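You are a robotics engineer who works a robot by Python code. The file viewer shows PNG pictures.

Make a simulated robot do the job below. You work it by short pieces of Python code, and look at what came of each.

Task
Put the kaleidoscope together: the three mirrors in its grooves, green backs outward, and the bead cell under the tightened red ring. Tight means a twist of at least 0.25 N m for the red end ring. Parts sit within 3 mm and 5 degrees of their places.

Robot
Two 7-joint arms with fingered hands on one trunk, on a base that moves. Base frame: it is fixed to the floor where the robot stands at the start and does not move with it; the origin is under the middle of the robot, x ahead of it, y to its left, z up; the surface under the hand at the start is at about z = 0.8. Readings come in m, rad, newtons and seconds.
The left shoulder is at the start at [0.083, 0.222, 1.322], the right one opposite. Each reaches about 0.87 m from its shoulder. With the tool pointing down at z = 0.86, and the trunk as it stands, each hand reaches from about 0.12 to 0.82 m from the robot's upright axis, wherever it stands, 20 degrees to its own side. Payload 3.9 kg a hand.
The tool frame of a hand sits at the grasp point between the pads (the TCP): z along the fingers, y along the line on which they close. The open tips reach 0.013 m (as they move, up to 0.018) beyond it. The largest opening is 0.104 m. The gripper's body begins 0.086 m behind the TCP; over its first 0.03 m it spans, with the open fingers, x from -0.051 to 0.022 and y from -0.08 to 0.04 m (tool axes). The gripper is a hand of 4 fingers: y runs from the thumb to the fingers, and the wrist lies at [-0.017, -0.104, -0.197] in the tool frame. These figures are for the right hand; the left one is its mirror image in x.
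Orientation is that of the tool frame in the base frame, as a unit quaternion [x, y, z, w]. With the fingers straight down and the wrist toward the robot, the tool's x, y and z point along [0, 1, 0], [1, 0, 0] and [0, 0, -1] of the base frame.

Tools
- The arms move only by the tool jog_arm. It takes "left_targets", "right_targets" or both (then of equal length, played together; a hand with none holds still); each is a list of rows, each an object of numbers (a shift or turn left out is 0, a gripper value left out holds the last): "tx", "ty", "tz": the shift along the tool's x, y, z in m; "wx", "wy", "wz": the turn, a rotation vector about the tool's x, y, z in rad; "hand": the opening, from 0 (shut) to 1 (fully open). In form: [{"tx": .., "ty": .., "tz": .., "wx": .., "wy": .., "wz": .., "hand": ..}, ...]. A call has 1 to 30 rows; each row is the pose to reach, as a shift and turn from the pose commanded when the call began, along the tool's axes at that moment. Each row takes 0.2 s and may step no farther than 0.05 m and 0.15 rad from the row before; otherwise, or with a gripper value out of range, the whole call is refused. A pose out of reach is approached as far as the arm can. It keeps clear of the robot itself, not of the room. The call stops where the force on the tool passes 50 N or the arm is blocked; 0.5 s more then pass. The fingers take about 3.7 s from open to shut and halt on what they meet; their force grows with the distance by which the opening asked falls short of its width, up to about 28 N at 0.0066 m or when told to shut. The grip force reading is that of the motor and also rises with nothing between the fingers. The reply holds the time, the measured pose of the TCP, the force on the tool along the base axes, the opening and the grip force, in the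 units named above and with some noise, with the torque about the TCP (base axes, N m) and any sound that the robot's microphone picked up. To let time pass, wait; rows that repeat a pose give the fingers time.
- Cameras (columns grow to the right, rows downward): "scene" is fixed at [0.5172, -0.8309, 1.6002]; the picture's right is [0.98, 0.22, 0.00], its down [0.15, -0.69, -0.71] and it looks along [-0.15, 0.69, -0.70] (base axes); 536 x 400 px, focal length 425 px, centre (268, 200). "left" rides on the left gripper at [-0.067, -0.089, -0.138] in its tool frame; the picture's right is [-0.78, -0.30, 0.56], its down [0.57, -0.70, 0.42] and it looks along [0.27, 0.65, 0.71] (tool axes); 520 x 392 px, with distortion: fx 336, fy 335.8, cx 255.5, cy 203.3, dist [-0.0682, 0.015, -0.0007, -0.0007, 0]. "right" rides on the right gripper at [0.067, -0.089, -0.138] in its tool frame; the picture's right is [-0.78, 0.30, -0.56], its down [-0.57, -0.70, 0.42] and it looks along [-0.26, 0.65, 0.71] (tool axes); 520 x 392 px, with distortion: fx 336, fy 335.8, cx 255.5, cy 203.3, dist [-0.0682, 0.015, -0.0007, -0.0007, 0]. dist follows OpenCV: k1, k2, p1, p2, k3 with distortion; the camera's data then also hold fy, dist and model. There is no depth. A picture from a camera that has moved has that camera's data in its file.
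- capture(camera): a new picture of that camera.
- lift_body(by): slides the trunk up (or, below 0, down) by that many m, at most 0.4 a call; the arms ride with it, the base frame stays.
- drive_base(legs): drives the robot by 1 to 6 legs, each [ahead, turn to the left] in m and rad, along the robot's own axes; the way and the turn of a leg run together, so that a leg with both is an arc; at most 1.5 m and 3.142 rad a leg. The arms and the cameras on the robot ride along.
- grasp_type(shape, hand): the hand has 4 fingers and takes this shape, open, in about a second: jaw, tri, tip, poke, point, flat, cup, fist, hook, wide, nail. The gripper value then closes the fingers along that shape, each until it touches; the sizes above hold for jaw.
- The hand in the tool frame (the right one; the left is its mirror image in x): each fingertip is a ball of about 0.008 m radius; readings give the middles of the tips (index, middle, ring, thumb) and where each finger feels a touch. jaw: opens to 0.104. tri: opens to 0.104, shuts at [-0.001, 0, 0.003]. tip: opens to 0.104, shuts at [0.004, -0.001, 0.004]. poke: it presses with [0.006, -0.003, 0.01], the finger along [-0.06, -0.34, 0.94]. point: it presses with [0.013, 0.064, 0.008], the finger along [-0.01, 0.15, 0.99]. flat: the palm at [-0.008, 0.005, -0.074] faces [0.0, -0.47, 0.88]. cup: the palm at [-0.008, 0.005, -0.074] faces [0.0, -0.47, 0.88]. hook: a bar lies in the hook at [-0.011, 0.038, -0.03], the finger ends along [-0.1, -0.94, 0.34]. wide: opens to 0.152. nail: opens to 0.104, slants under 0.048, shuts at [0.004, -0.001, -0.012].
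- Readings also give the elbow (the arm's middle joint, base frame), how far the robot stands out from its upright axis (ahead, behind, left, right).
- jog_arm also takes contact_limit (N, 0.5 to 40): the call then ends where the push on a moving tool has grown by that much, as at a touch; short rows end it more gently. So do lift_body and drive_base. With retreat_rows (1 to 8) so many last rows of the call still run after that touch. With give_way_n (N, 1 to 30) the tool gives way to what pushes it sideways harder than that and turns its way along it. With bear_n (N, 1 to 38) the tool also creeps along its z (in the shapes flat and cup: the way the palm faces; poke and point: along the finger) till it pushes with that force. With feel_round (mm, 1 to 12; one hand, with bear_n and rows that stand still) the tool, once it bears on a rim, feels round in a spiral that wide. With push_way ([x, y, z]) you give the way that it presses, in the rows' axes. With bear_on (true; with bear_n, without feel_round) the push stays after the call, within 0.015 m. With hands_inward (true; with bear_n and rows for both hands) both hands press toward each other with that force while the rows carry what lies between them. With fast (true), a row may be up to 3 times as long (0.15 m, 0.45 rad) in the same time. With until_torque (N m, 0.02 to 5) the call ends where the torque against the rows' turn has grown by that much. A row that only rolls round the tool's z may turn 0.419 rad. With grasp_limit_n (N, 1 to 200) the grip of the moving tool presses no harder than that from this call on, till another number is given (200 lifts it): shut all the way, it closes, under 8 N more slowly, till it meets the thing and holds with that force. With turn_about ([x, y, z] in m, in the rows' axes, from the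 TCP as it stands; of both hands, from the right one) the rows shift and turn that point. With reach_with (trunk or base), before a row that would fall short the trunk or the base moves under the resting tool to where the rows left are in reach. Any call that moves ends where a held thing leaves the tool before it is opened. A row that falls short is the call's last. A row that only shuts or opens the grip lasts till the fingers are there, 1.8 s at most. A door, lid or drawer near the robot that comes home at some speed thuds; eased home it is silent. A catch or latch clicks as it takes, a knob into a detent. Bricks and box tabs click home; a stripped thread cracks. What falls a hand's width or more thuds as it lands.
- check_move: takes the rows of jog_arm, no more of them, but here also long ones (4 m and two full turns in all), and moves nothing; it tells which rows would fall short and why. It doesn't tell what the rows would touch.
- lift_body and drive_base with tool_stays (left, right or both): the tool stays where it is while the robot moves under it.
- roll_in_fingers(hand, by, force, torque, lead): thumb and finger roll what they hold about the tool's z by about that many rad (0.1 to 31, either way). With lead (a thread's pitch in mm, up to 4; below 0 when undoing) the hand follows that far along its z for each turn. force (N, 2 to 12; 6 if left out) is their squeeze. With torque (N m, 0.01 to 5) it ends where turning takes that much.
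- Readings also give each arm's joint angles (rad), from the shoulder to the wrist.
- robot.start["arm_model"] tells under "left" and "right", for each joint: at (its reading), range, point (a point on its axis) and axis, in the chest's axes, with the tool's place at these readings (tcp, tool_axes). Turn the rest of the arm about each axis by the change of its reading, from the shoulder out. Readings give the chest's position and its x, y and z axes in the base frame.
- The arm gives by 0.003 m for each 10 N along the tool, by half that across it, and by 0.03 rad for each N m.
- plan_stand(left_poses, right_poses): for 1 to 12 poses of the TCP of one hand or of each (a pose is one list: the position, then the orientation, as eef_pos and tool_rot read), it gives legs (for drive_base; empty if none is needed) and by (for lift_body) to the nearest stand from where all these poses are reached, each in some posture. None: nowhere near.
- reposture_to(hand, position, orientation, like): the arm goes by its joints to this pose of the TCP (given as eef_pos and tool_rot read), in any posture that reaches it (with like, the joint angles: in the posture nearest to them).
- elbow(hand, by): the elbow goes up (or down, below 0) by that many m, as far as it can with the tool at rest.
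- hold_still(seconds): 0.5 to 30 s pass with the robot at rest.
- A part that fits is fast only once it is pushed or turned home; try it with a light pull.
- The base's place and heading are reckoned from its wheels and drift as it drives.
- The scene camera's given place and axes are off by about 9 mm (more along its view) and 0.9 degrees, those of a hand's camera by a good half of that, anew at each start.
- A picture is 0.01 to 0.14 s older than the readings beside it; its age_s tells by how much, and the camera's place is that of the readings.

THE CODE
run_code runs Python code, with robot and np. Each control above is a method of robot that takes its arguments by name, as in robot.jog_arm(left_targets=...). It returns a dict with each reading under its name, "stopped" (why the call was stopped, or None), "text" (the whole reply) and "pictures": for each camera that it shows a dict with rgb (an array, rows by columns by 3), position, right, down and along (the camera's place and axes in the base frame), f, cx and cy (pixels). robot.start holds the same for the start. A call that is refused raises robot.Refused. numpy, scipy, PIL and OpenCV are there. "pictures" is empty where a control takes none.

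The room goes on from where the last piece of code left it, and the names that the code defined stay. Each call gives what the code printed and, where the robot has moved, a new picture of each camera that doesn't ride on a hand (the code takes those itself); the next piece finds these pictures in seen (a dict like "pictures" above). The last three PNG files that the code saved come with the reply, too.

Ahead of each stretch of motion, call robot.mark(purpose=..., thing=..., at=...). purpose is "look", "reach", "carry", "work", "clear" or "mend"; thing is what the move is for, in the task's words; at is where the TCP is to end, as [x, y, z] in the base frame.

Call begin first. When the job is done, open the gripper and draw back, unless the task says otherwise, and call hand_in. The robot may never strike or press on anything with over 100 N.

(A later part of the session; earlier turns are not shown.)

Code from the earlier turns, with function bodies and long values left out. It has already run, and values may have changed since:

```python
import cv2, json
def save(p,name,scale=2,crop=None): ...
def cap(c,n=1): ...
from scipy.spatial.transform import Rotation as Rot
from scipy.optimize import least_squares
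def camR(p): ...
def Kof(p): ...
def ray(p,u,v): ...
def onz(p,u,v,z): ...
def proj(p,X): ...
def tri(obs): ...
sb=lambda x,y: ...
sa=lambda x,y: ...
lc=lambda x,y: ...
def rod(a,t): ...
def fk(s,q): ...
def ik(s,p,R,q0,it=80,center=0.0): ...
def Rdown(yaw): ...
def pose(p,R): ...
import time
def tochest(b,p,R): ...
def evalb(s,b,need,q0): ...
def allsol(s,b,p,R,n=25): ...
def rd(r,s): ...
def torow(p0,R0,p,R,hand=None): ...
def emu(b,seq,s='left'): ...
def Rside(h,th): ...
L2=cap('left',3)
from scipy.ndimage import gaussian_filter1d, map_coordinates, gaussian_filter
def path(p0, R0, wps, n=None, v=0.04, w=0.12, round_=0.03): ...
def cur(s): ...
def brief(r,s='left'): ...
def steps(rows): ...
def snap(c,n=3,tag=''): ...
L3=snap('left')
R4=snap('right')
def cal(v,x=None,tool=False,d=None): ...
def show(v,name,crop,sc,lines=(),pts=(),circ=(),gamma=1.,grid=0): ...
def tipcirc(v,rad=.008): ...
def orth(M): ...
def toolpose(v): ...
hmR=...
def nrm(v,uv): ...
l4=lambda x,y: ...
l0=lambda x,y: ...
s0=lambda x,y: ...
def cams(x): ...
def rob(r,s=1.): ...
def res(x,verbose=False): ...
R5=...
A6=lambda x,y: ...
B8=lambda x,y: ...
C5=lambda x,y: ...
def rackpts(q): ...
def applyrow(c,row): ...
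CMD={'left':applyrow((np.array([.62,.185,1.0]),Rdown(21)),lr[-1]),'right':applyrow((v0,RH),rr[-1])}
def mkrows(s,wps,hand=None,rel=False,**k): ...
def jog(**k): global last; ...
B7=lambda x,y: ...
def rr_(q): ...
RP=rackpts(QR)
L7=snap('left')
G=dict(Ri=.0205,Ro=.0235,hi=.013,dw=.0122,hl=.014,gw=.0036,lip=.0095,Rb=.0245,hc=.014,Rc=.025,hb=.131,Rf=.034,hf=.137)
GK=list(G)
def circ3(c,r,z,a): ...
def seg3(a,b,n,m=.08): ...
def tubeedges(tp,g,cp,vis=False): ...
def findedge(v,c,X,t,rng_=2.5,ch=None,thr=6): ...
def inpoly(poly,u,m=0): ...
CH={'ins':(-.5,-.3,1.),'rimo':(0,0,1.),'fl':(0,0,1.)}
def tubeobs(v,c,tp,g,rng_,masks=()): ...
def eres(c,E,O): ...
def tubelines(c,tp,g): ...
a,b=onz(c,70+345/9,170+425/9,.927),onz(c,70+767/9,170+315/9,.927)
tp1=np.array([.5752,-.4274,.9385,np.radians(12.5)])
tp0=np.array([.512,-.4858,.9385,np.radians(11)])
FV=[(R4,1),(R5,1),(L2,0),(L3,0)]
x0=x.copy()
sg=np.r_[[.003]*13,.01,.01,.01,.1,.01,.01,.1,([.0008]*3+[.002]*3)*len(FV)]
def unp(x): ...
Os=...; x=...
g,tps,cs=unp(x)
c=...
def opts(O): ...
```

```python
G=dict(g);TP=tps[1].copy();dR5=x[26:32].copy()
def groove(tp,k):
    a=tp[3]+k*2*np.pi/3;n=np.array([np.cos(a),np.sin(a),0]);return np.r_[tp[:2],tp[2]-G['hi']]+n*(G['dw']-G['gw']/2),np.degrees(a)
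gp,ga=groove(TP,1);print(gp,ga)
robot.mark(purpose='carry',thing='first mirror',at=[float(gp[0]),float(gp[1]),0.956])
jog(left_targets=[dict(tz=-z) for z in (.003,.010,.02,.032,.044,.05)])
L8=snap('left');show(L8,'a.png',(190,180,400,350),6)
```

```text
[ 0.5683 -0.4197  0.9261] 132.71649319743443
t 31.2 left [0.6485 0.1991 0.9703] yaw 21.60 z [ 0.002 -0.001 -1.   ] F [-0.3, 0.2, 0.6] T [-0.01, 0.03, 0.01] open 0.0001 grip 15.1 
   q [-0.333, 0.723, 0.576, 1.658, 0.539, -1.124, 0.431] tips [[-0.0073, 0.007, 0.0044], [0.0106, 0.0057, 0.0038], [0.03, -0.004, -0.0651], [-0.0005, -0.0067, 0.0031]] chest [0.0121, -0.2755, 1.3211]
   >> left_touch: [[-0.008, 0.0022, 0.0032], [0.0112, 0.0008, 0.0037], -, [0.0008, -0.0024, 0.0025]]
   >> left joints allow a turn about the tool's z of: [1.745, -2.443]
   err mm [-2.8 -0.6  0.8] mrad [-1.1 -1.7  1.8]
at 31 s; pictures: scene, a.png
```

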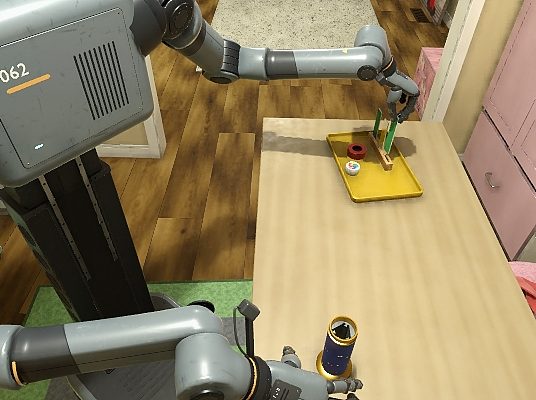

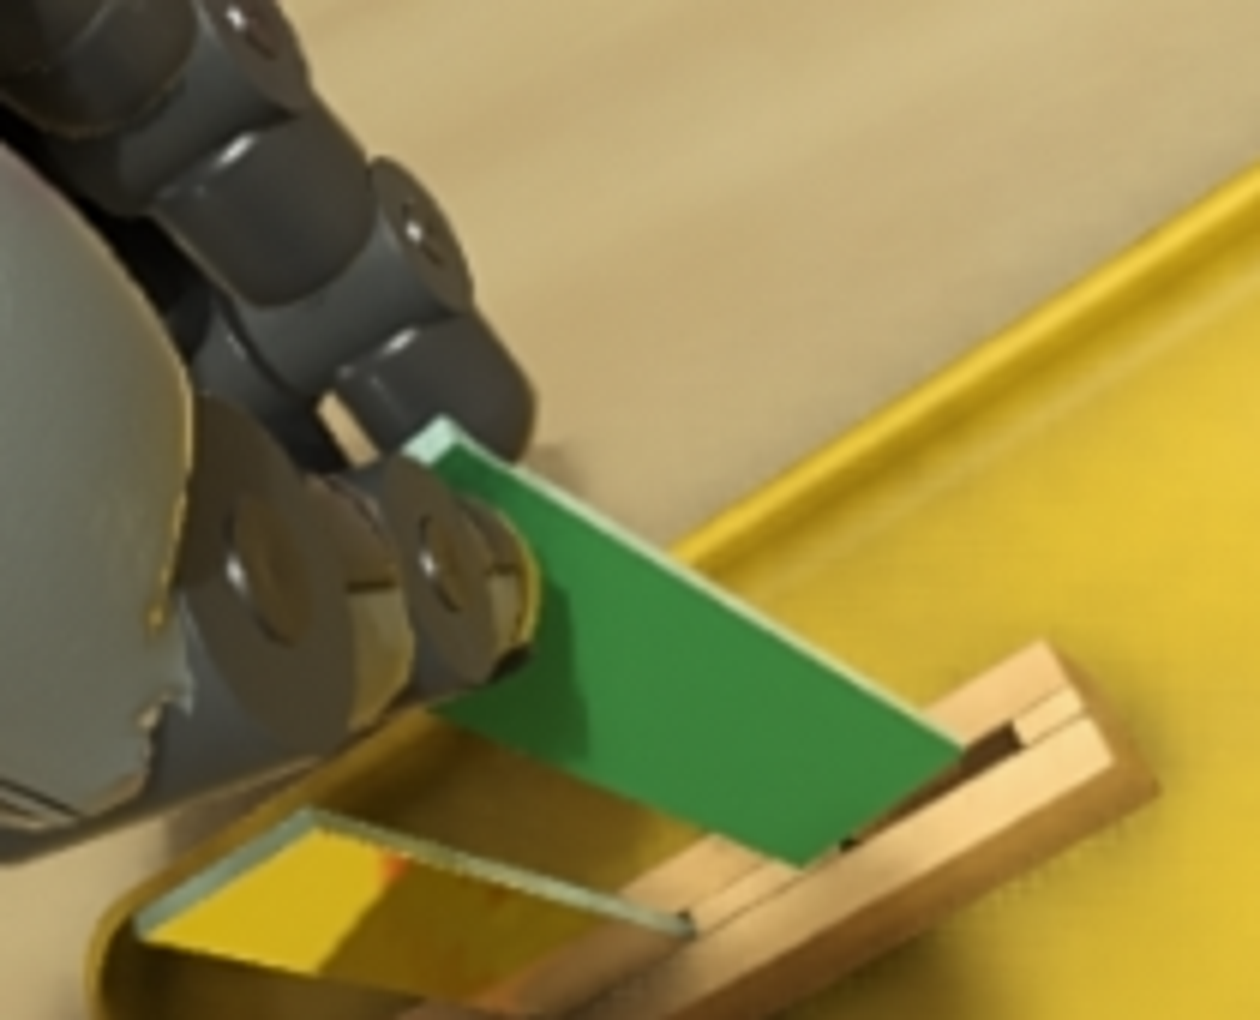

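```python
MD=dict(W=.027,L=.11,t=.003)
def mirroredges(pm,Rm,md,cp,vis=False):
    # pm: middle of the lower end; Rm columns: width, normal (tool y), length (down)
    W,L,t=md['W'],md['L'],md['t'];f=lambda a,b,c:pm+Rm@np.array([a*W/2,b*t/2,-c*L]);cl=Rm.T@(cp-pm);E={};V={}
    for a in(-1,1):
        for b in(-1,1):
            k='l%+d%+d'%(a,b);E[k]=seg3(f(a,b,0),f(a,b,1),36,.025);V[k]=(a*cl[0]>W/2) or (b*cl[1]>t/2)
    for c in(0,1):
        end=(cl[2]>0) if c==0 else (cl[2]<-L)
        for b in(-1,1):
            k='e%d%+d'%(c,b);E[k]=seg3(f(-1,b,c),f(1,b,c),16,.08);V[k]=end or (b*cl[1]>t/2)
            k='s%d%+d'%(c,b);E[k]=seg3(f(b,-1,c),f(b,1,c),3,.35);V[k]=end or (b*cl[0]>W/2)
    return (E,V) if vis else E
def mirrorhull(c,pm,Rm,md):
    X=np.array([pm+Rm@np.array([a*md['W']/2,b*md['t']/2,-k*md['L']]) for a in(-1,1) for b in(-1,1) for k in(0,1)])
    return cv2.convexHull(proj(c,X).astype(np.float32))[:,0]
hmLs=np.array([(0,155),(105,110),(150,106),(200,140),(255,200),(281,245),(279,257),(270,257),(262,249),(256,255),(272,262),(282,275),(280,292),(250,304),(190,326),(160,340),(100,295),(0,385)])
def mirrorobs(v,c,pm,Rm,md,rng_,masks=(),tp=None,skip=(),zmax=1.):
    E,V=mirroredges(pm,Rm,md,c['position'],True);O={};cp=c['position']
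    for k,(X,t) in E.items():
        if not V[k] or k in skip:continue
        u,n,ok=findedge(v,c,X,t,rng_)
        ln=np.linalg.norm(u[0]-u[-1])
        if k[0]=='s' and ln<1.0:continue
        for m in masks: ok&=~inpoly(m,u,1.5)
        ok&=-((X-pm)@Rm[:,2])<=zmax*md['L']+1e-6
        if tp is not None:
            Y=X+(cp-X)*((tp[2]-X[:,2])/(cp[2]-X[:,2]))[:,None];ok&=(X[:,2]>tp[2]+.001)|(np.linalg.norm(Y[:,:2]-tp[:2],axis=1)<G['Ri']-.0015)
        O[k]=(u,n,ok)
    return O
def mirrorlines(c,pm,Rm,md):
    E,V=mirroredges(pm,Rm,md,c['position'],True);return [proj(c,X) for k,(X,t) in E.items() if V[k]]
def inhand(v,corners,Lprior=(.11,.005),Wp=(.027,.0003),skip=()):
    # corners: {(a,b,c):uv}
    c=cal(v,tool=True)
    def un(x): return x[:3],Rot.from_rotvec(x[3:6]).as_matrix(),dict(W=x[6],L=x[7],t=.003)
    def pri(x):
        pm,Rm,md=un(x);return np.r_[(np.array([.001,-.0003,.003])-pm)@Rm[:,1]/.0005,(x[6]-Wp[0])/Wp[1],(x[7]-Lprior[0])/Lprior[1],x[3:6]/.1]
    def f(x):
        pm,Rm,md=un(x);return np.r_[np.concatenate([(proj(c,pm+Rm@np.array([a*md['W']/2,b*md['t']/2,-k*md['L']]))[0]-uv)/.5 for (a,b,k),uv in corners.items()]),pri(x)]
    x=least_squares(f,np.r_[0,0,.1,0,0,0,Wp[0],Lprior[0]],x_scale=.001).x
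    for rg in(1.5,1):
        O=mirrorobs(v,c,*un(x),rg,[hmLs],skip=skip)
        so=least_squares(lambda x:np.r_[rob(eres(c,mirroredges(*un(x),c['position']),O)/.6,1),pri(x)],x,x_scale=.001);x=so.x
    pm,Rm,md=un(x);print('bottom',pm*1e3,'top',(pm-Rm[:,2]*md['L'])*1e3,'rot deg',np.degrees(x[3:6]),md,'sd',np.sqrt(np.diag(np.linalg.inv(so.jac.T@so.jac))))
    show(v,'a.png',(240,230,380,345),8,lines=mirrorlines(c,*un(x)),pts=opts(O));return un(x)
IH=inhand(L8,{(-1,-1,0):A6(964,753),(1,-1,0):A6(803,869),(-1,-1,1):A6(455,443)},skip=('l-1+1',))
```

```text
bottom [  3.082   -3.9048 113.3868] top [ 3.2895 -0.4946  3.4405] rot deg [ 1.7797 -0.0438 -4.1437] {'W': np.float64(0.027019463701038783), 'L': np.float64(0.10999942492066124), 't': 0.003} sd [0.0011 0.0015 0.0043 0.0149 0.0095 0.015  0.0002 0.005 ]
at 31 s; pictures: a.png
```

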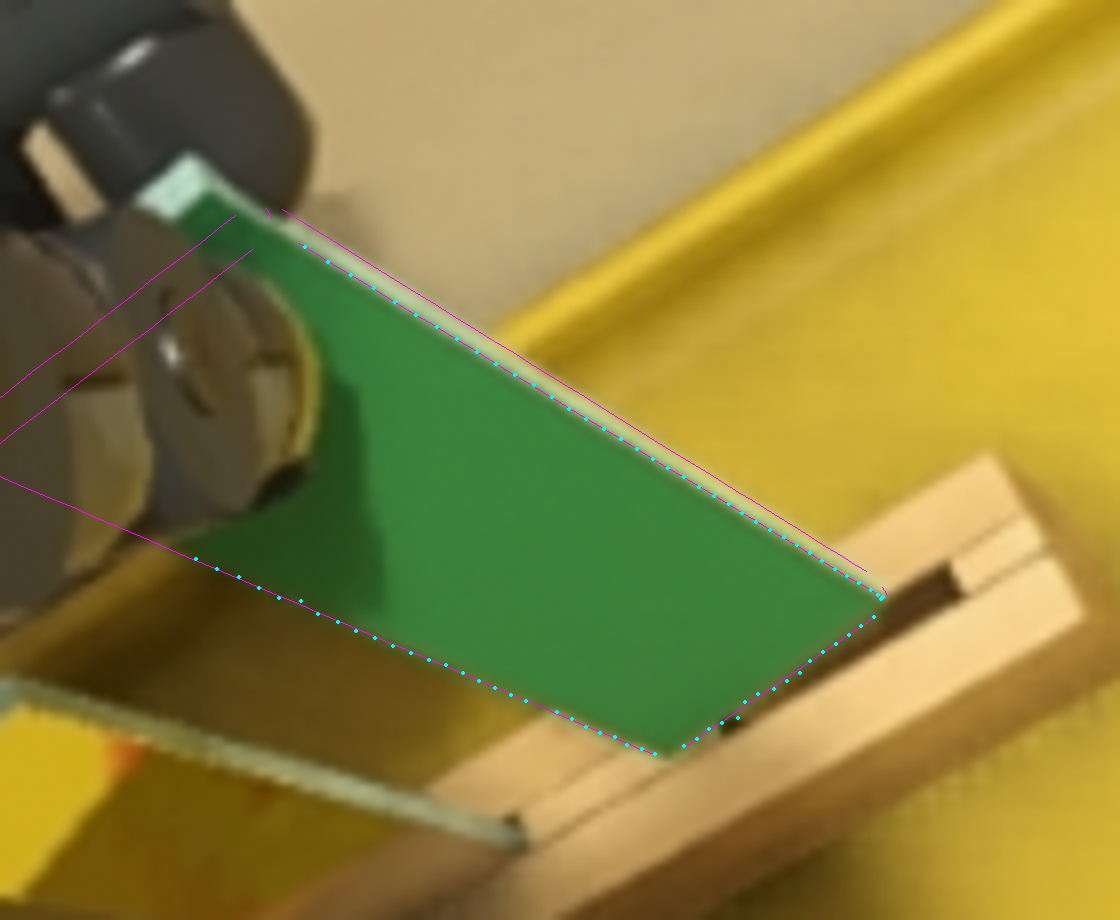

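```python
def inhand(v,corners,Lprior=(.118,.005),Wp=(.027,.0003),skip=()):
    c=cal(v,tool=True)
    def un(x): return x[:3],Rot.from_rotvec(x[3:6]).as_matrix(),dict(W=x[6],L=x[7],t=MD['t'])
    def f(x):
        pm,Rm,md=un(x);return np.r_[np.concatenate([(proj(c,pm+Rm@np.array([a*md['W']/2,b*md['t']/2,-k*md['L']]))[0]-uv)/.5 for (a,b,k),uv in corners.items()]),(np.array([.001,-.0003,.003])-pm)@Rm[:,1]/.0005,(x[6]-Wp[0])/Wp[1],(x[7]-Lprior[0])/Lprior[1],x[3:6]/.1]
    x=least_squares(f,np.r_[0,0,.1,0,0,0,Wp[0],Lprior[0]],x_scale=.001).x
    for rg in(1.5,1):
        O=mirrorobs(v,c,*un(x),rg,[hmLs],skip=skip+('s0-1','s1-1'))
        so=least_squares(lambda x:np.r_[rob(eres(c,mirroredges(*un(x),c['position']),O)/.6,1),f(x)],x,x_scale=.001);x=so.x
    pm,Rm,md=un(x);print('bottom',pm*1e3,'top',(pm-Rm[:,2]*md['L'])*1e3,'rot deg',np.degrees(x[3:6]),md,'sd',np.sqrt(np.diag(np.linalg.inv(so.jac.T@so.jac))))
    show(v,'a.png',(240,230,380,345),8,lines=mirrorlines(c,*un(x)),pts=opts(O));return un(x)
IH=inhand(L8,{(-1,-1,0):A6(964,753),(1,-1,0):A6(803,869),(-1,-1,1):(240+208/8,230+190/8)},skip=('l-1+1',))
def toolfor(IH,pb,Rm):
    R=Rm@IH[1].T;return pb-R@IH[0],R
pT,RT=toolfor(IH,gp+[0,0,.03],Rdown(ga-180))
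p0=CMD['left'][0]
rows=mkrows('left',[(p0+[0,-.05,.05],Rdown(15)),(pT+[.02,.12,.015],Rdown(-38)),(pT,RT)],round_=.04)
t=robot.check_move(left_targets=rows)['text'];print(pT,len(rows),steps(rows),t)
if t.startswith('every') and .1<IH[0][2]<.125:
    jog(left_targets=rows);time.sleep(.3)
    L9=snap('left');R9=snap('right');save(L9,'l.png');save(R9,'r.png')
```

```text
bottom [  3.4695  -3.3714 114.8881] top [ 3.3673 -0.2538 -4.4891] rot deg [ 1.493   0.1119 -4.8179] {'W': np.float64(0.026911156667716346), 'L': np.float64(0.11941785129138681), 't': 0.003} sd [0.0008 0.0011 0.0031 0.0106 0.0066 0.0117 0.0002 0.0032]
[ 0.5659 -0.422   1.071 ] 18 (np.float64(0.03991382274315137), np.float64(0.0805065763095898)) every row is in reach
left fingertips at the last pose, as now bent (base frame): [[0.564, -0.431, 1.066], [0.578, -0.42, 1.066], [0.586, -0.399, 1.135], [0.561, -0.416, 1.067]]
t 35.3 left [ 0.5644 -0.4213  1.0714] yaw -52.08 z [ 0.013 -0.019 -1.   ] F [0.7, 0.1, -0.2] T [0.02, 0.03, 0.0] open 0.0001 grip 15.1 
   q [0.429, 0.667, -0.497, 2.117, 0.595, -1.408, 0.447] tips [[-0.0073, 0.007, 0.0044], [0.0106, 0.0057, 0.0038], [0.03, -0.004, -0.0651], [-0.0005, -0.0067, 0.0031]] chest [0.0122, -0.2758, 1.3206]
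   >> left_touch: [[-0.0079, 0.002, 0.0029], [0.0112, 0.002, 0.0046], -, [0.0012, -0.0014, 0.0033]]
   >> left joints allow a turn about the tool's z of: [3.665, -1.396]
   err mm [-1.5  0.7  0.4] mrad [2.3 2.6 0.4]
at 35 s; pictures: scene, a.png, l.png, r.png
```

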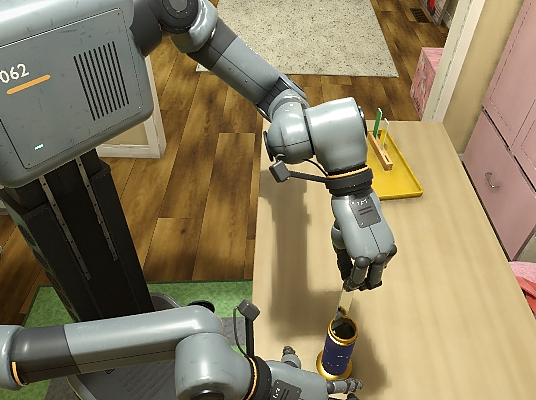

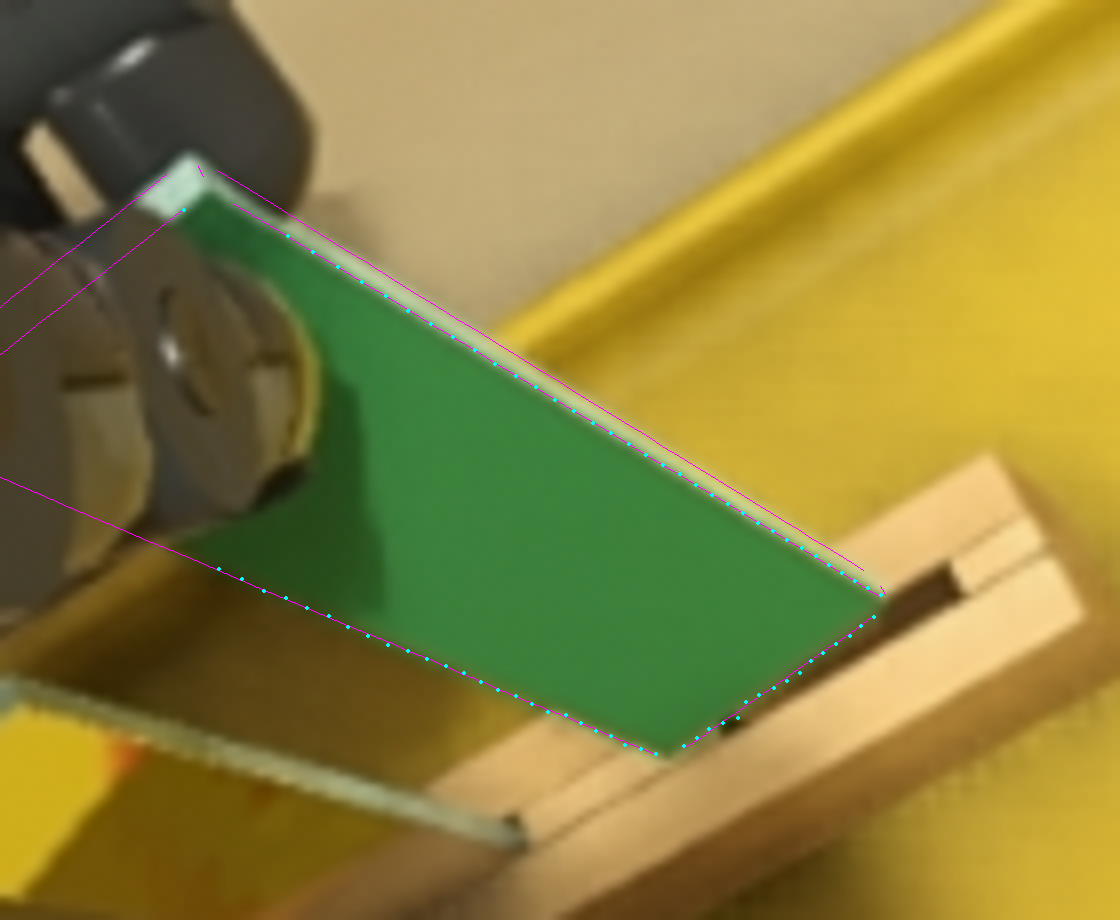

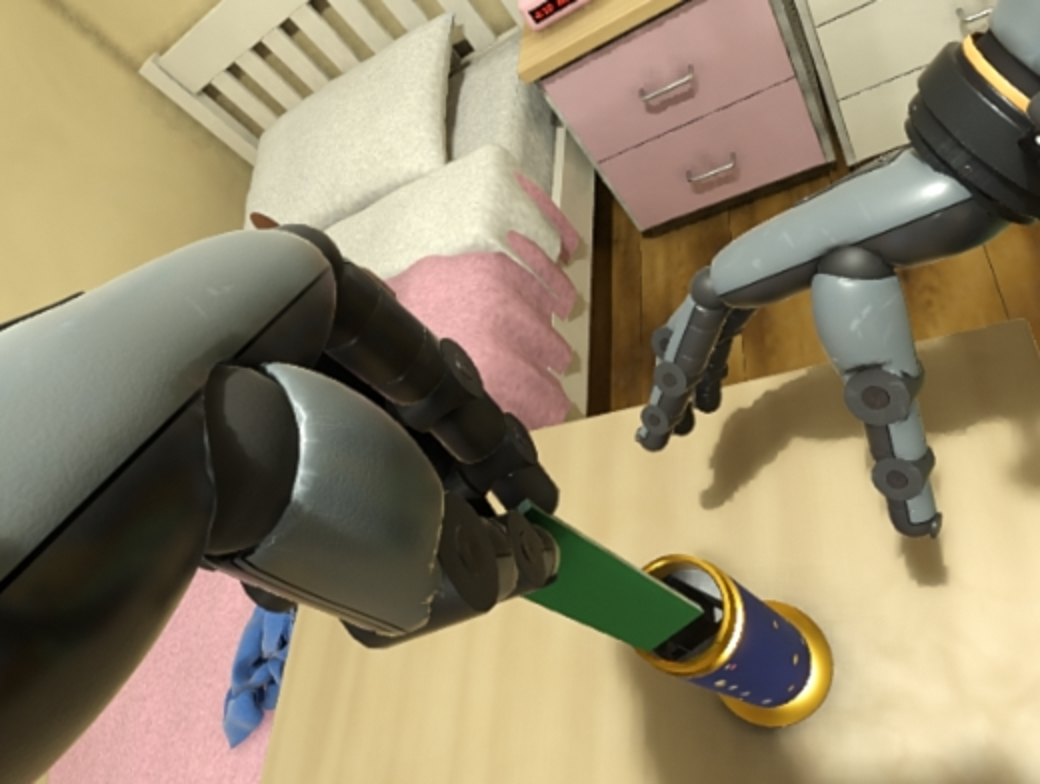

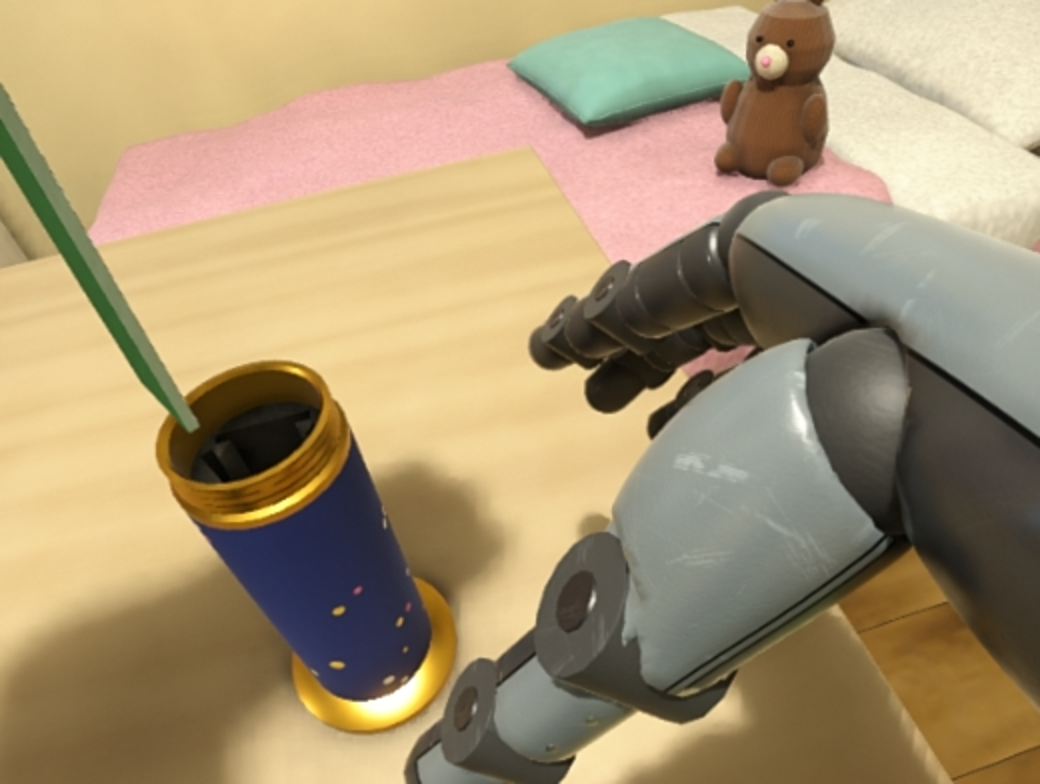

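```python
cR=cal(R5,d=dR5);OR5=tubeobs(R5,cR,TP,G,1.)
def recam(c,v): o=dict(c);o['rgb']=v['rgb'];return o
def movecam(c,d,piv):
    R=Rot.from_rotvec(d[3:]).as_matrix();o=dict(c);o['position']=piv+R@(c['position']-piv)+d[:3]
    for a in('right','down','along'):o[a]=R@c[a]
    return o
def shiftchk(a,b,box):
    f=lambda v:cv2.Laplacian(cv2.GaussianBlur(np.log(v['rgb'][box[1]:box[3],box[0]:box[2],0].astype(np.float32)+20),(0,0),1),cv2.CV_32F)
    w=np.eye(2,3,dtype=np.float32);cc,w=cv2.findTransformECC(f(a),f(b),w,cv2.MOTION_TRANSLATION,(3,100,1e-6),None,1);return round(cc,2),w[:,2].round(2)
print(shiftchk(R5,R9,(110,225,200,300)),shiftchk(R5,R9,(140,280,220,360)),shiftchk(R5,R9,(250,5,420,90)))
def mworld(IH,v):
    p,R=toolpose(v);return p+R@IH[0],R@IH[1],IH[2]
M=mworld(IH,L9)
show(L9,'a.png',(250,240,425,370),7,lines=tubelines(cal(L9),TP,G)+mirrorlines(cal(L9),*M),gamma=.7)
show(R9,'b.png',(0,30,190,280),5,lines=tubelines(cR,TP,G)+mirrorlines(cR,*M),gamma=.7)
```

```text
(0.89, array([-0.35, -0.1 ], dtype=float32)) (0.96, array([-0.13, -0.  ], dtype=float32)) (0.98, array([-0.4 ,  0.09], dtype=float32))
at 35 s; pictures: a.png, b.png
```

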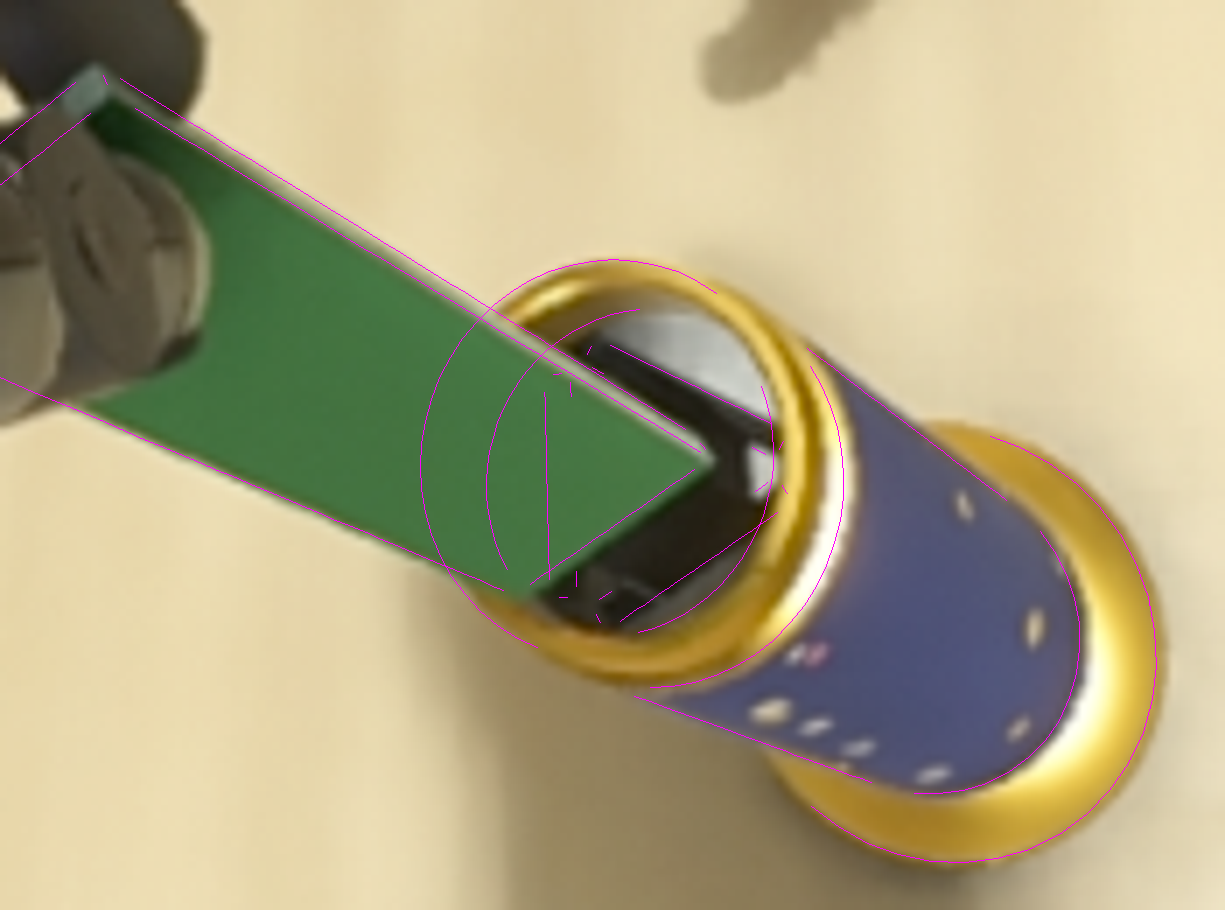

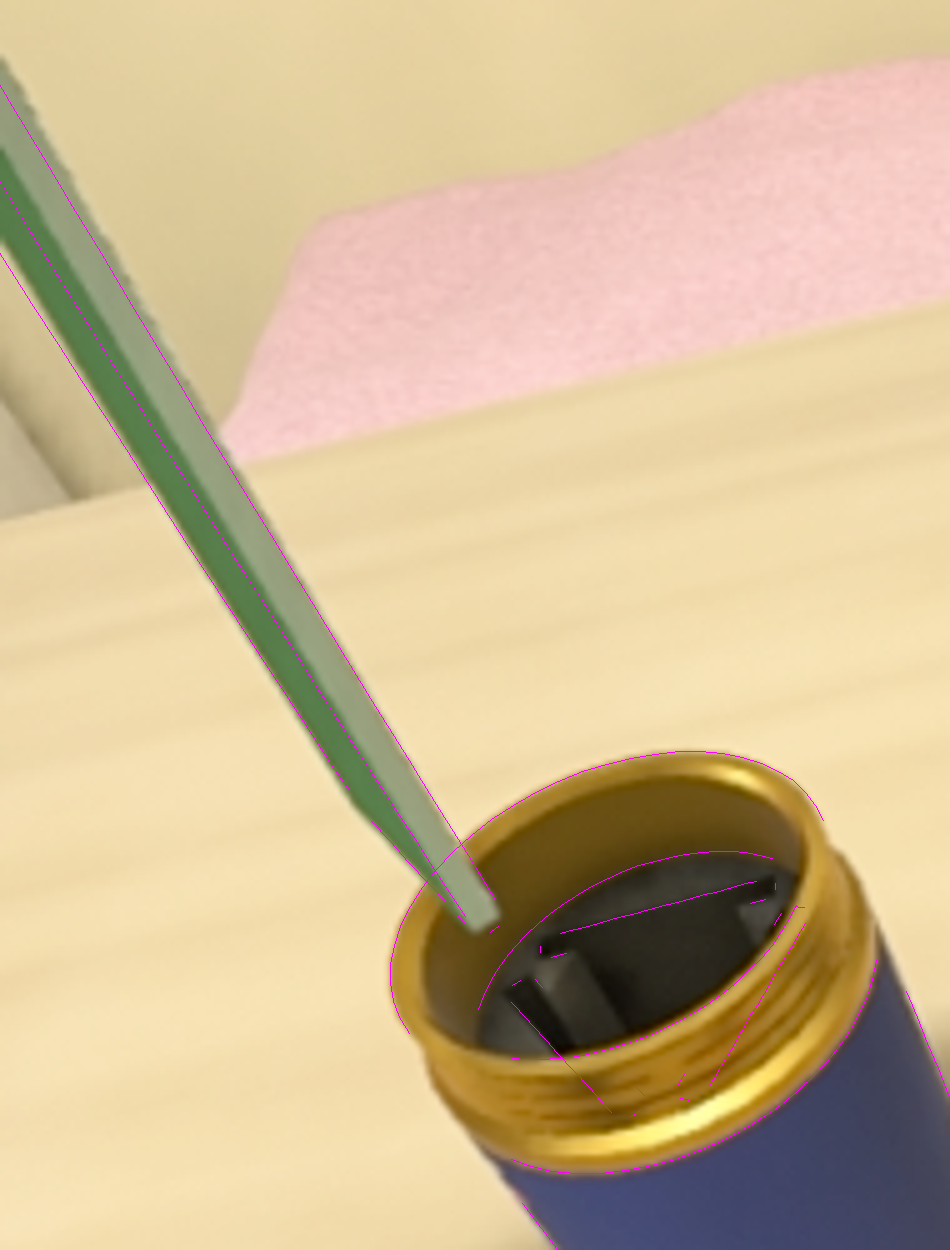

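```python
def jointfit(vL,vR,M0,k,flip,rgs=(3,2.5,1.5,1.2,1),skipL=('l-1+1','s0-1','s1-1'),skipR=(),sdim=(.0003,.003,.0002),verbose=True,cL0=None,cR0=None,lmask=None,zmaxR=1.):
    gp,ga=groove(TP,k);Rg=Rdown(ga-180 if flip else ga);piv=np.r_[TP[:3]]
    c0=[cL0 or cal(vL),recam(cR0 or cR,vR)];vs=[vL,vR];d0=np.array([M0[2][a] for a in'WLt'])
    sg=np.r_[[.005]*3,[.05]*3,sdim,[.002]*3,[.004]*3,[.0007]*3,[.002]*3]
    def un(x): return (M0[0]+x[:3],M0[1]@Rot.from_rotvec(x[3:6]).as_matrix(),dict(zip('WLt',d0+x[6:9]))),[movecam(c0[0],x[9:15],piv),movecam(c0[1],x[15:21],piv)]
    x=np.zeros(21);hm=[hmLs if lmask is None else lmask,hmR]
    for rg in rgs:
        M,cs=un(x)
        OT=[tubeobs(v,c,TP,G,min(rg,2),[h,mirrorhull(c,*M)]) for v,c,h in zip(vs,cs,hm)]
        OM=[mirrorobs(v,c,*M,r_,[h],TP,sk,zm) for v,c,h,sk,r_,zm in zip(vs,cs,hm,(skipL,skipR),(min(rg,2),rg),(1,zmaxR))]
        def f(x):
            M,cs=un(x);r=[x/sg]
            for c,ot,om in zip(cs,OT,OM): r+=[rob(eres(c,tubeedges(TP,G,c['position']),ot)/.4,1.),rob(eres(c,mirroredges(*M,c['position']),om)/.4,1.+rg)]
            return np.concatenate(r)
        so=least_squares(f,x,x_scale=sg,max_nfev=10);x=so.x
    M,cs=un(x);sd=np.sqrt(np.diag(np.linalg.inv(so.jac.T@so.jac)))
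    off=Rg.T@(M[0]-gp);ang=np.degrees(Rot.from_matrix(Rg.T@M[1]).as_rotvec())
    print('bottom off groove (along, across, down) mm',(off*1e3).round(2),'turn deg',ang.round(2),{a:round(b*1e3,2) for a,b in M[2].items()})
    if verbose:
        print(' sd',(sd[:9]*1e3).round(2),'\n camL',(x[9:15]*1e3).round(1),'camR',(x[15:]*1e3).round(1))
        for c,om,ot in zip(cs,OM,OT):
            E=mirroredges(*M,c['position']);print(' ',{k:(int(om[k][2].sum()),round(float(np.median(e)),2),round(float(e.std()),2)) for k in om if om[k][2].any() for e in [eres(c,E,{k:om[k]})]})
            E=tubeedges(TP,G,c['position']);print('   ',{k:(int(ot[k][2].sum()),round(float(np.median(e)),2)) for k in ot if ot[k][2].any() for e in [eres(c,E,{k:ot[k]})]})
    u=proj(cs[0],piv)[0].astype(int)
    show(vL,'a.png',(u[0]-65,u[1]-50,u[0]+55,u[1]+50),10,lines=tubelines(cs[0],TP,G)+mirrorlines(cs[0],*M),pts=np.r_[opts(OT[0]),opts(OM[0])],gamma=.65)
    u=proj(cs[1],piv)[0].astype(int)
    show(vR,'b.png',(max(0,u[0]-115),u[1]-130,u[0]+60,u[1]+55),6,lines=tubelines(cs[1],TP,G)+mirrorlines(cs[1],*M),pts=np.r_[opts(OT[1]),opts(OM[1])],gamma=.65)
    return dict(M=M,cs=cs,off=off,ang=ang,x=x,gp=gp,Rg=Rg)
F=jointfit(L9,R9,(M[0],M[1]@Rot.from_rotvec([.012,0,0]).as_matrix(),M[2]),1,True)
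```

```text
bottom off groove (along, across, down) mm [ -0.69  -2.26 -31.38] turn deg [ 1.28 -0.24 -0.69] {'W': np.float64(27.77), 'L': np.float64(119.42), 't': np.float64(2.75)}
 sd [0.13 0.09 0.17 1.13 1.94 2.68 0.12 3.   0.04] 
 camL [ 2.1 -0.4 -1.8  2.7  1.8 -1. ] camR [-0.1 -0.2  0.1  1.  -0.5  0.7]
  {'l-1-1': (31, -0.1, 0.19), 'l+1-1': (25, 0.11, 0.21), 'e0-1': (16, 0.15, 0.12)}
    {'rimo': (14, 0.01), 'rimi': (20, -0.11), 'ins': (6, 0.36), 'col': (20, 0.51), 'bb': (16, 0.1), 'fl': (24, -0.2), 'sil-1': (20, 0.09), 'sil1': (20, -0.0), 'we01': (3, -0.01), 'wl01': (3, 0.11), 'w1': (15, 0.2), 'we1-1': (2, 0.01), 'wl1-1': (3, 0.4), 'wl11': (1, -0.2), 'w2': (18, 0.01), 'wl2-1': (2, -0.04), 'we21': (1, 0.19)}
  {'l-1-1': (21, -0.01, 0.11), 'l-1+1': (23, 0.01, 0.24), 'l+1-1': (17, -0.09, 0.07), 'e0-1': (15, 0.0, 0.21), 's0-1': (3, 0.2, 0.0)}
    {'rimo': (27, -0.0), 'rimi': (20, -0.05), 'ins': (21, 0.3), 'col': (20, 0.0), 'bb': (16, -0.05), 'fl': (18, 0.14), 'sil-1': (20, 0.01), 'sil1': (20, 0.01), 'w0': (20, -0.2), 'we0-1': (3, 0.1), 'wl0-1': (3, -0.0), 'we01': (3, -0.09), 'wl01': (3, -0.1), 'w1': (9, -0.19), 'we1-1': (3, 0.1), 'wl1-1': (3, 0.01)}
at 35 s; pictures: a.png, b.png
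```

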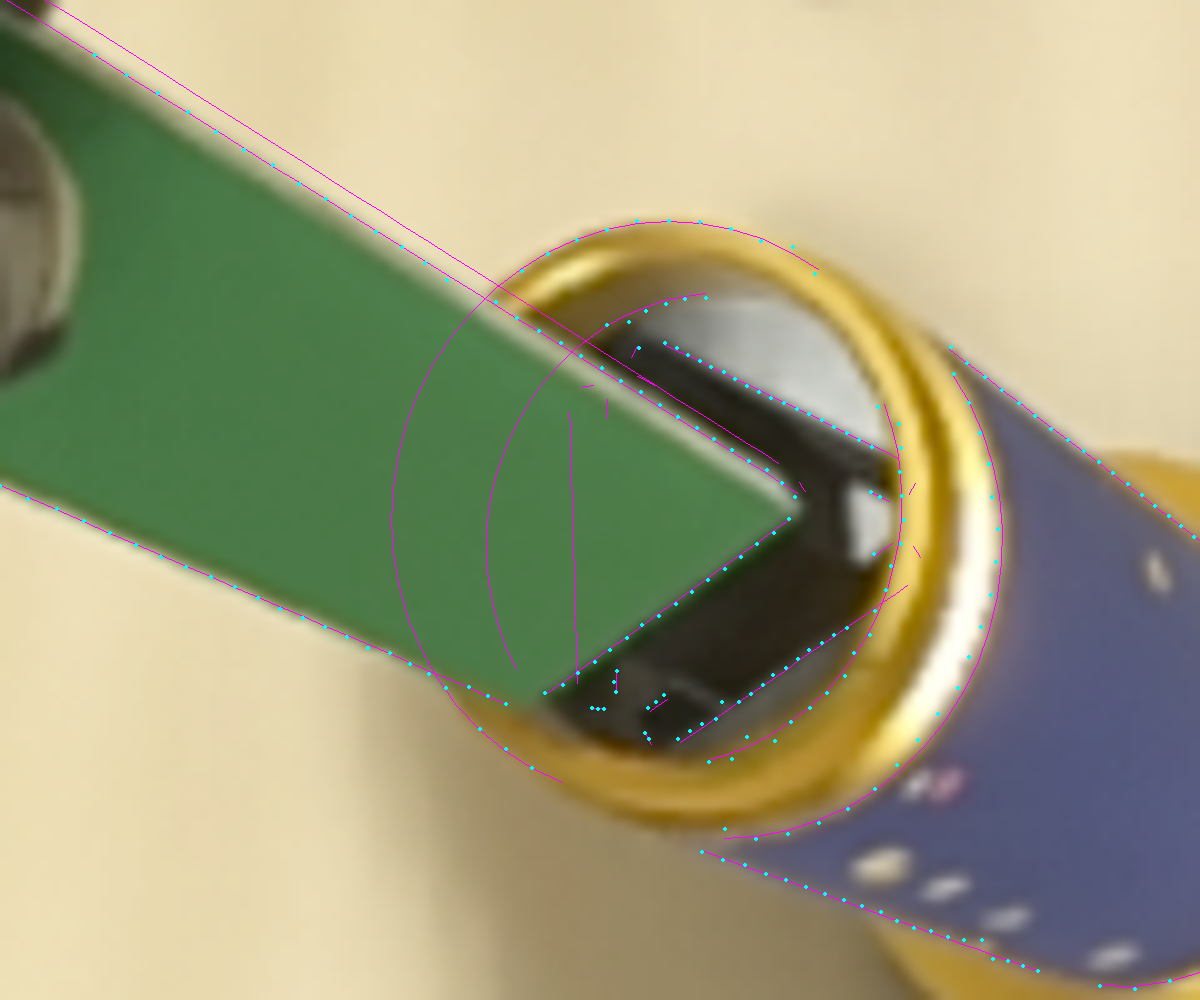

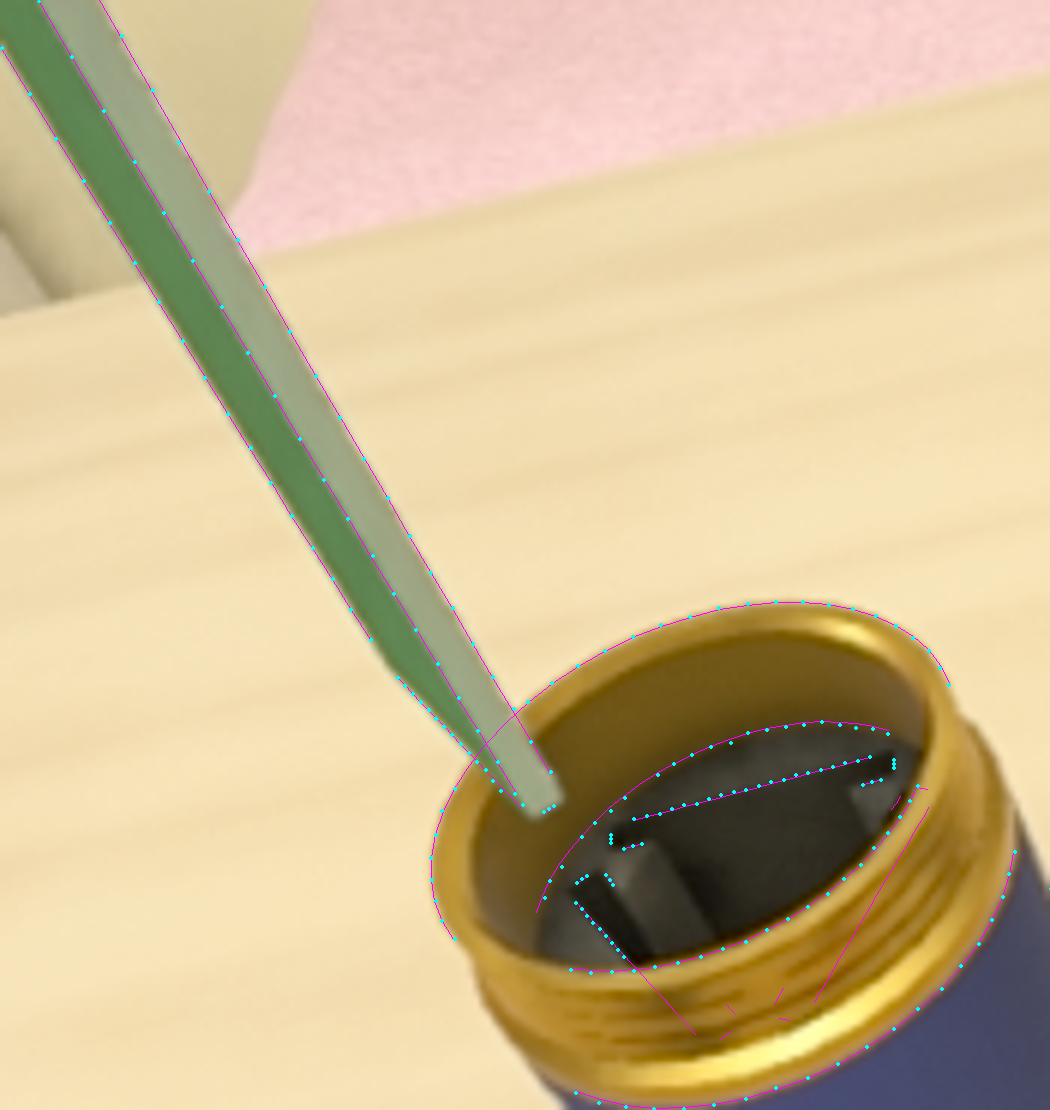

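```python
from scipy.special import ndtr
def pairedge(v,c,X,X2,t,rng_,sig=.8):
    u,n,_=findedge(v,c,X,t,1.);u=proj(c,X);w=((proj(c,X2)-u)*n).sum(1);out=[];ok=[]
    for ui,ni,wi in zip(u,n,w):
        s=np.arange(min(0,wi)-rng_-2,max(0,wi)+rng_+2,.25);Q=ui+s[:,None]*ni
        I=np.stack([map_coordinates(v['spl'][k],[Q[:,1]-.5,Q[:,0]-.5],order=3,prefilter=False,mode='nearest') for k in range(3)],-1)
        ds=np.arange(-rng_,rng_+.01,.1)
        A=np.stack([np.ones((len(ds),len(s))),ndtr((s[None]-ds[:,None])/sig),ndtr((s[None]-ds[:,None]-wi)/sig)],-1)
        co=np.linalg.solve(A.transpose(0,2,1)@A+1e-6*np.eye(3),A.transpose(0,2,1)@I);e=((A@co-I)**2).sum((1,2));j=e.argmin()
        out.append(ui+ds[j]*ni);ok.append(0<j<len(ds)-1 and 3<ui[0]<517 and 3<ui[1]<389)
    return np.array(out),n,np.array(ok)
def mirrorobs(v,c,pm,Rm,md,rng_,masks=(),tp=None,skip=(),zmax=1.):
    E,V=mirroredges(pm,Rm,md,c['position'],True);O={};cp=c['position'];cl=Rm.T@(cp-pm)
    for k,(X,t) in E.items():
        if not V[k] or k in skip:continue
        u,n,ok=findedge(v,c,X,t,rng_)
        if k[0]=='l':
            b=int(k[3:]);k2=k[:3]+'%+d'%-b
            if V[k2] and int(k[1:3])*cl[0]>md['W']/2 and abs(((proj(c,E[k2][0])-proj(c,X))*n).sum(1)[0])<3.6:
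                if b*cl[1]<0:continue
                u,n,ok=pairedge(v,c,X,E[k2][0],t,rng_)
        if k[0]=='s' and np.linalg.norm(u[0]-u[-1])<1.0:continue
        for m in masks: ok&=~inpoly(m,u,1.5)
        ok&=-((X-pm)@Rm[:,2])<=zmax*md['L']+1e-6
        if tp is not None:
            Y=X+(cp-X)*((tp[2]-X[:,2])/(cp[2]-X[:,2]))[:,None];ok&=(X[:,2]>tp[2]+.001)|(np.linalg.norm(Y[:,:2]-tp[:2],axis=1)<G['Ri']-.0015);ok&=X[:,2]>tp[2]-G['hi']
        O[k]=(u,n,ok)
    return O
M1=(F['M'][0]+F['M'][1][:,0]*.0007,F['M'][1],dict(W=.0268,L=.12,t=.0028))
F=jointfit(L9,R9,M1,1,True,rgs=(2,1.5,1.2,1),sdim=(.0005,.003,.0002))
```

```text
bottom off groove (along, across, down) mm [  0.04  -2.12 -30.52] turn deg [ 1.28 -0.29 -0.89] {'W': np.float64(26.73), 'L': np.float64(120.0), 't': np.float64(2.76)}
 sd [0.13 0.09 0.17 1.14 1.9  2.78 0.13 3.   0.04] 
 camL [ 1.7 -0.2 -1.1  1.9 -0.1  2.5] camR [-0.1 -0.2  0.   1.2 -0.1 -0.1]
  {'l-1-1': (33, -0.09, 0.21), 'l+1-1': (25, 0.0, 0.22), 'e0-1': (16, 0.1, 0.11)}
    {'rimo': (14, 0.0), 'rimi': (20, -0.15), 'ins': (6, 0.35), 'col': (20, 0.39), 'bb': (16, 0.11), 'fl': (24, -0.15), 'sil-1': (20, 0.01), 'sil1': (20, 0.11), 'we01': (3, -0.09), 'wl01': (3, 0.09), 'w1': (15, 0.1), 'we1-1': (3, -0.02), 'wl1-1': (3, 0.3), 'wl11': (1, -0.1), 'w2': (18, -0.01), 'wl2-1': (2, -0.06), 'we21': (2, 0.21), 'wl21': (1, 0.81)}
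  {'l-1-1': (21, 0.01, 0.13), 'l-1+1': (23, 0.0, 0.2), 'l+1-1': (17, -0.0, 0.07), 'e0-1': (16, -0.09, 0.29), 's0-1': (3, -0.01, 0.05)}
    {'rimo': (27, 0.0), 'rimi': (20, -0.05), 'ins': (21, 0.3), 'col': (20, 0.01), 'bb': (16, -0.05), 'fl': (18, 0.12), 'sil-1': (20, 0.01), 'sil1': (20, 0.01), 'w0': (20, -0.2), 'we0-1': (3, 0.1), 'wl0-1': (3, -0.0), 'we01': (3, 0.0), 'wl01': (3, -0.1), 'w1': (9, -0.1), 'we1-1': (3, 0.19), 'wl1-1': (3, 0.1)}
at 35 s; pictures: a.png, b.png
```

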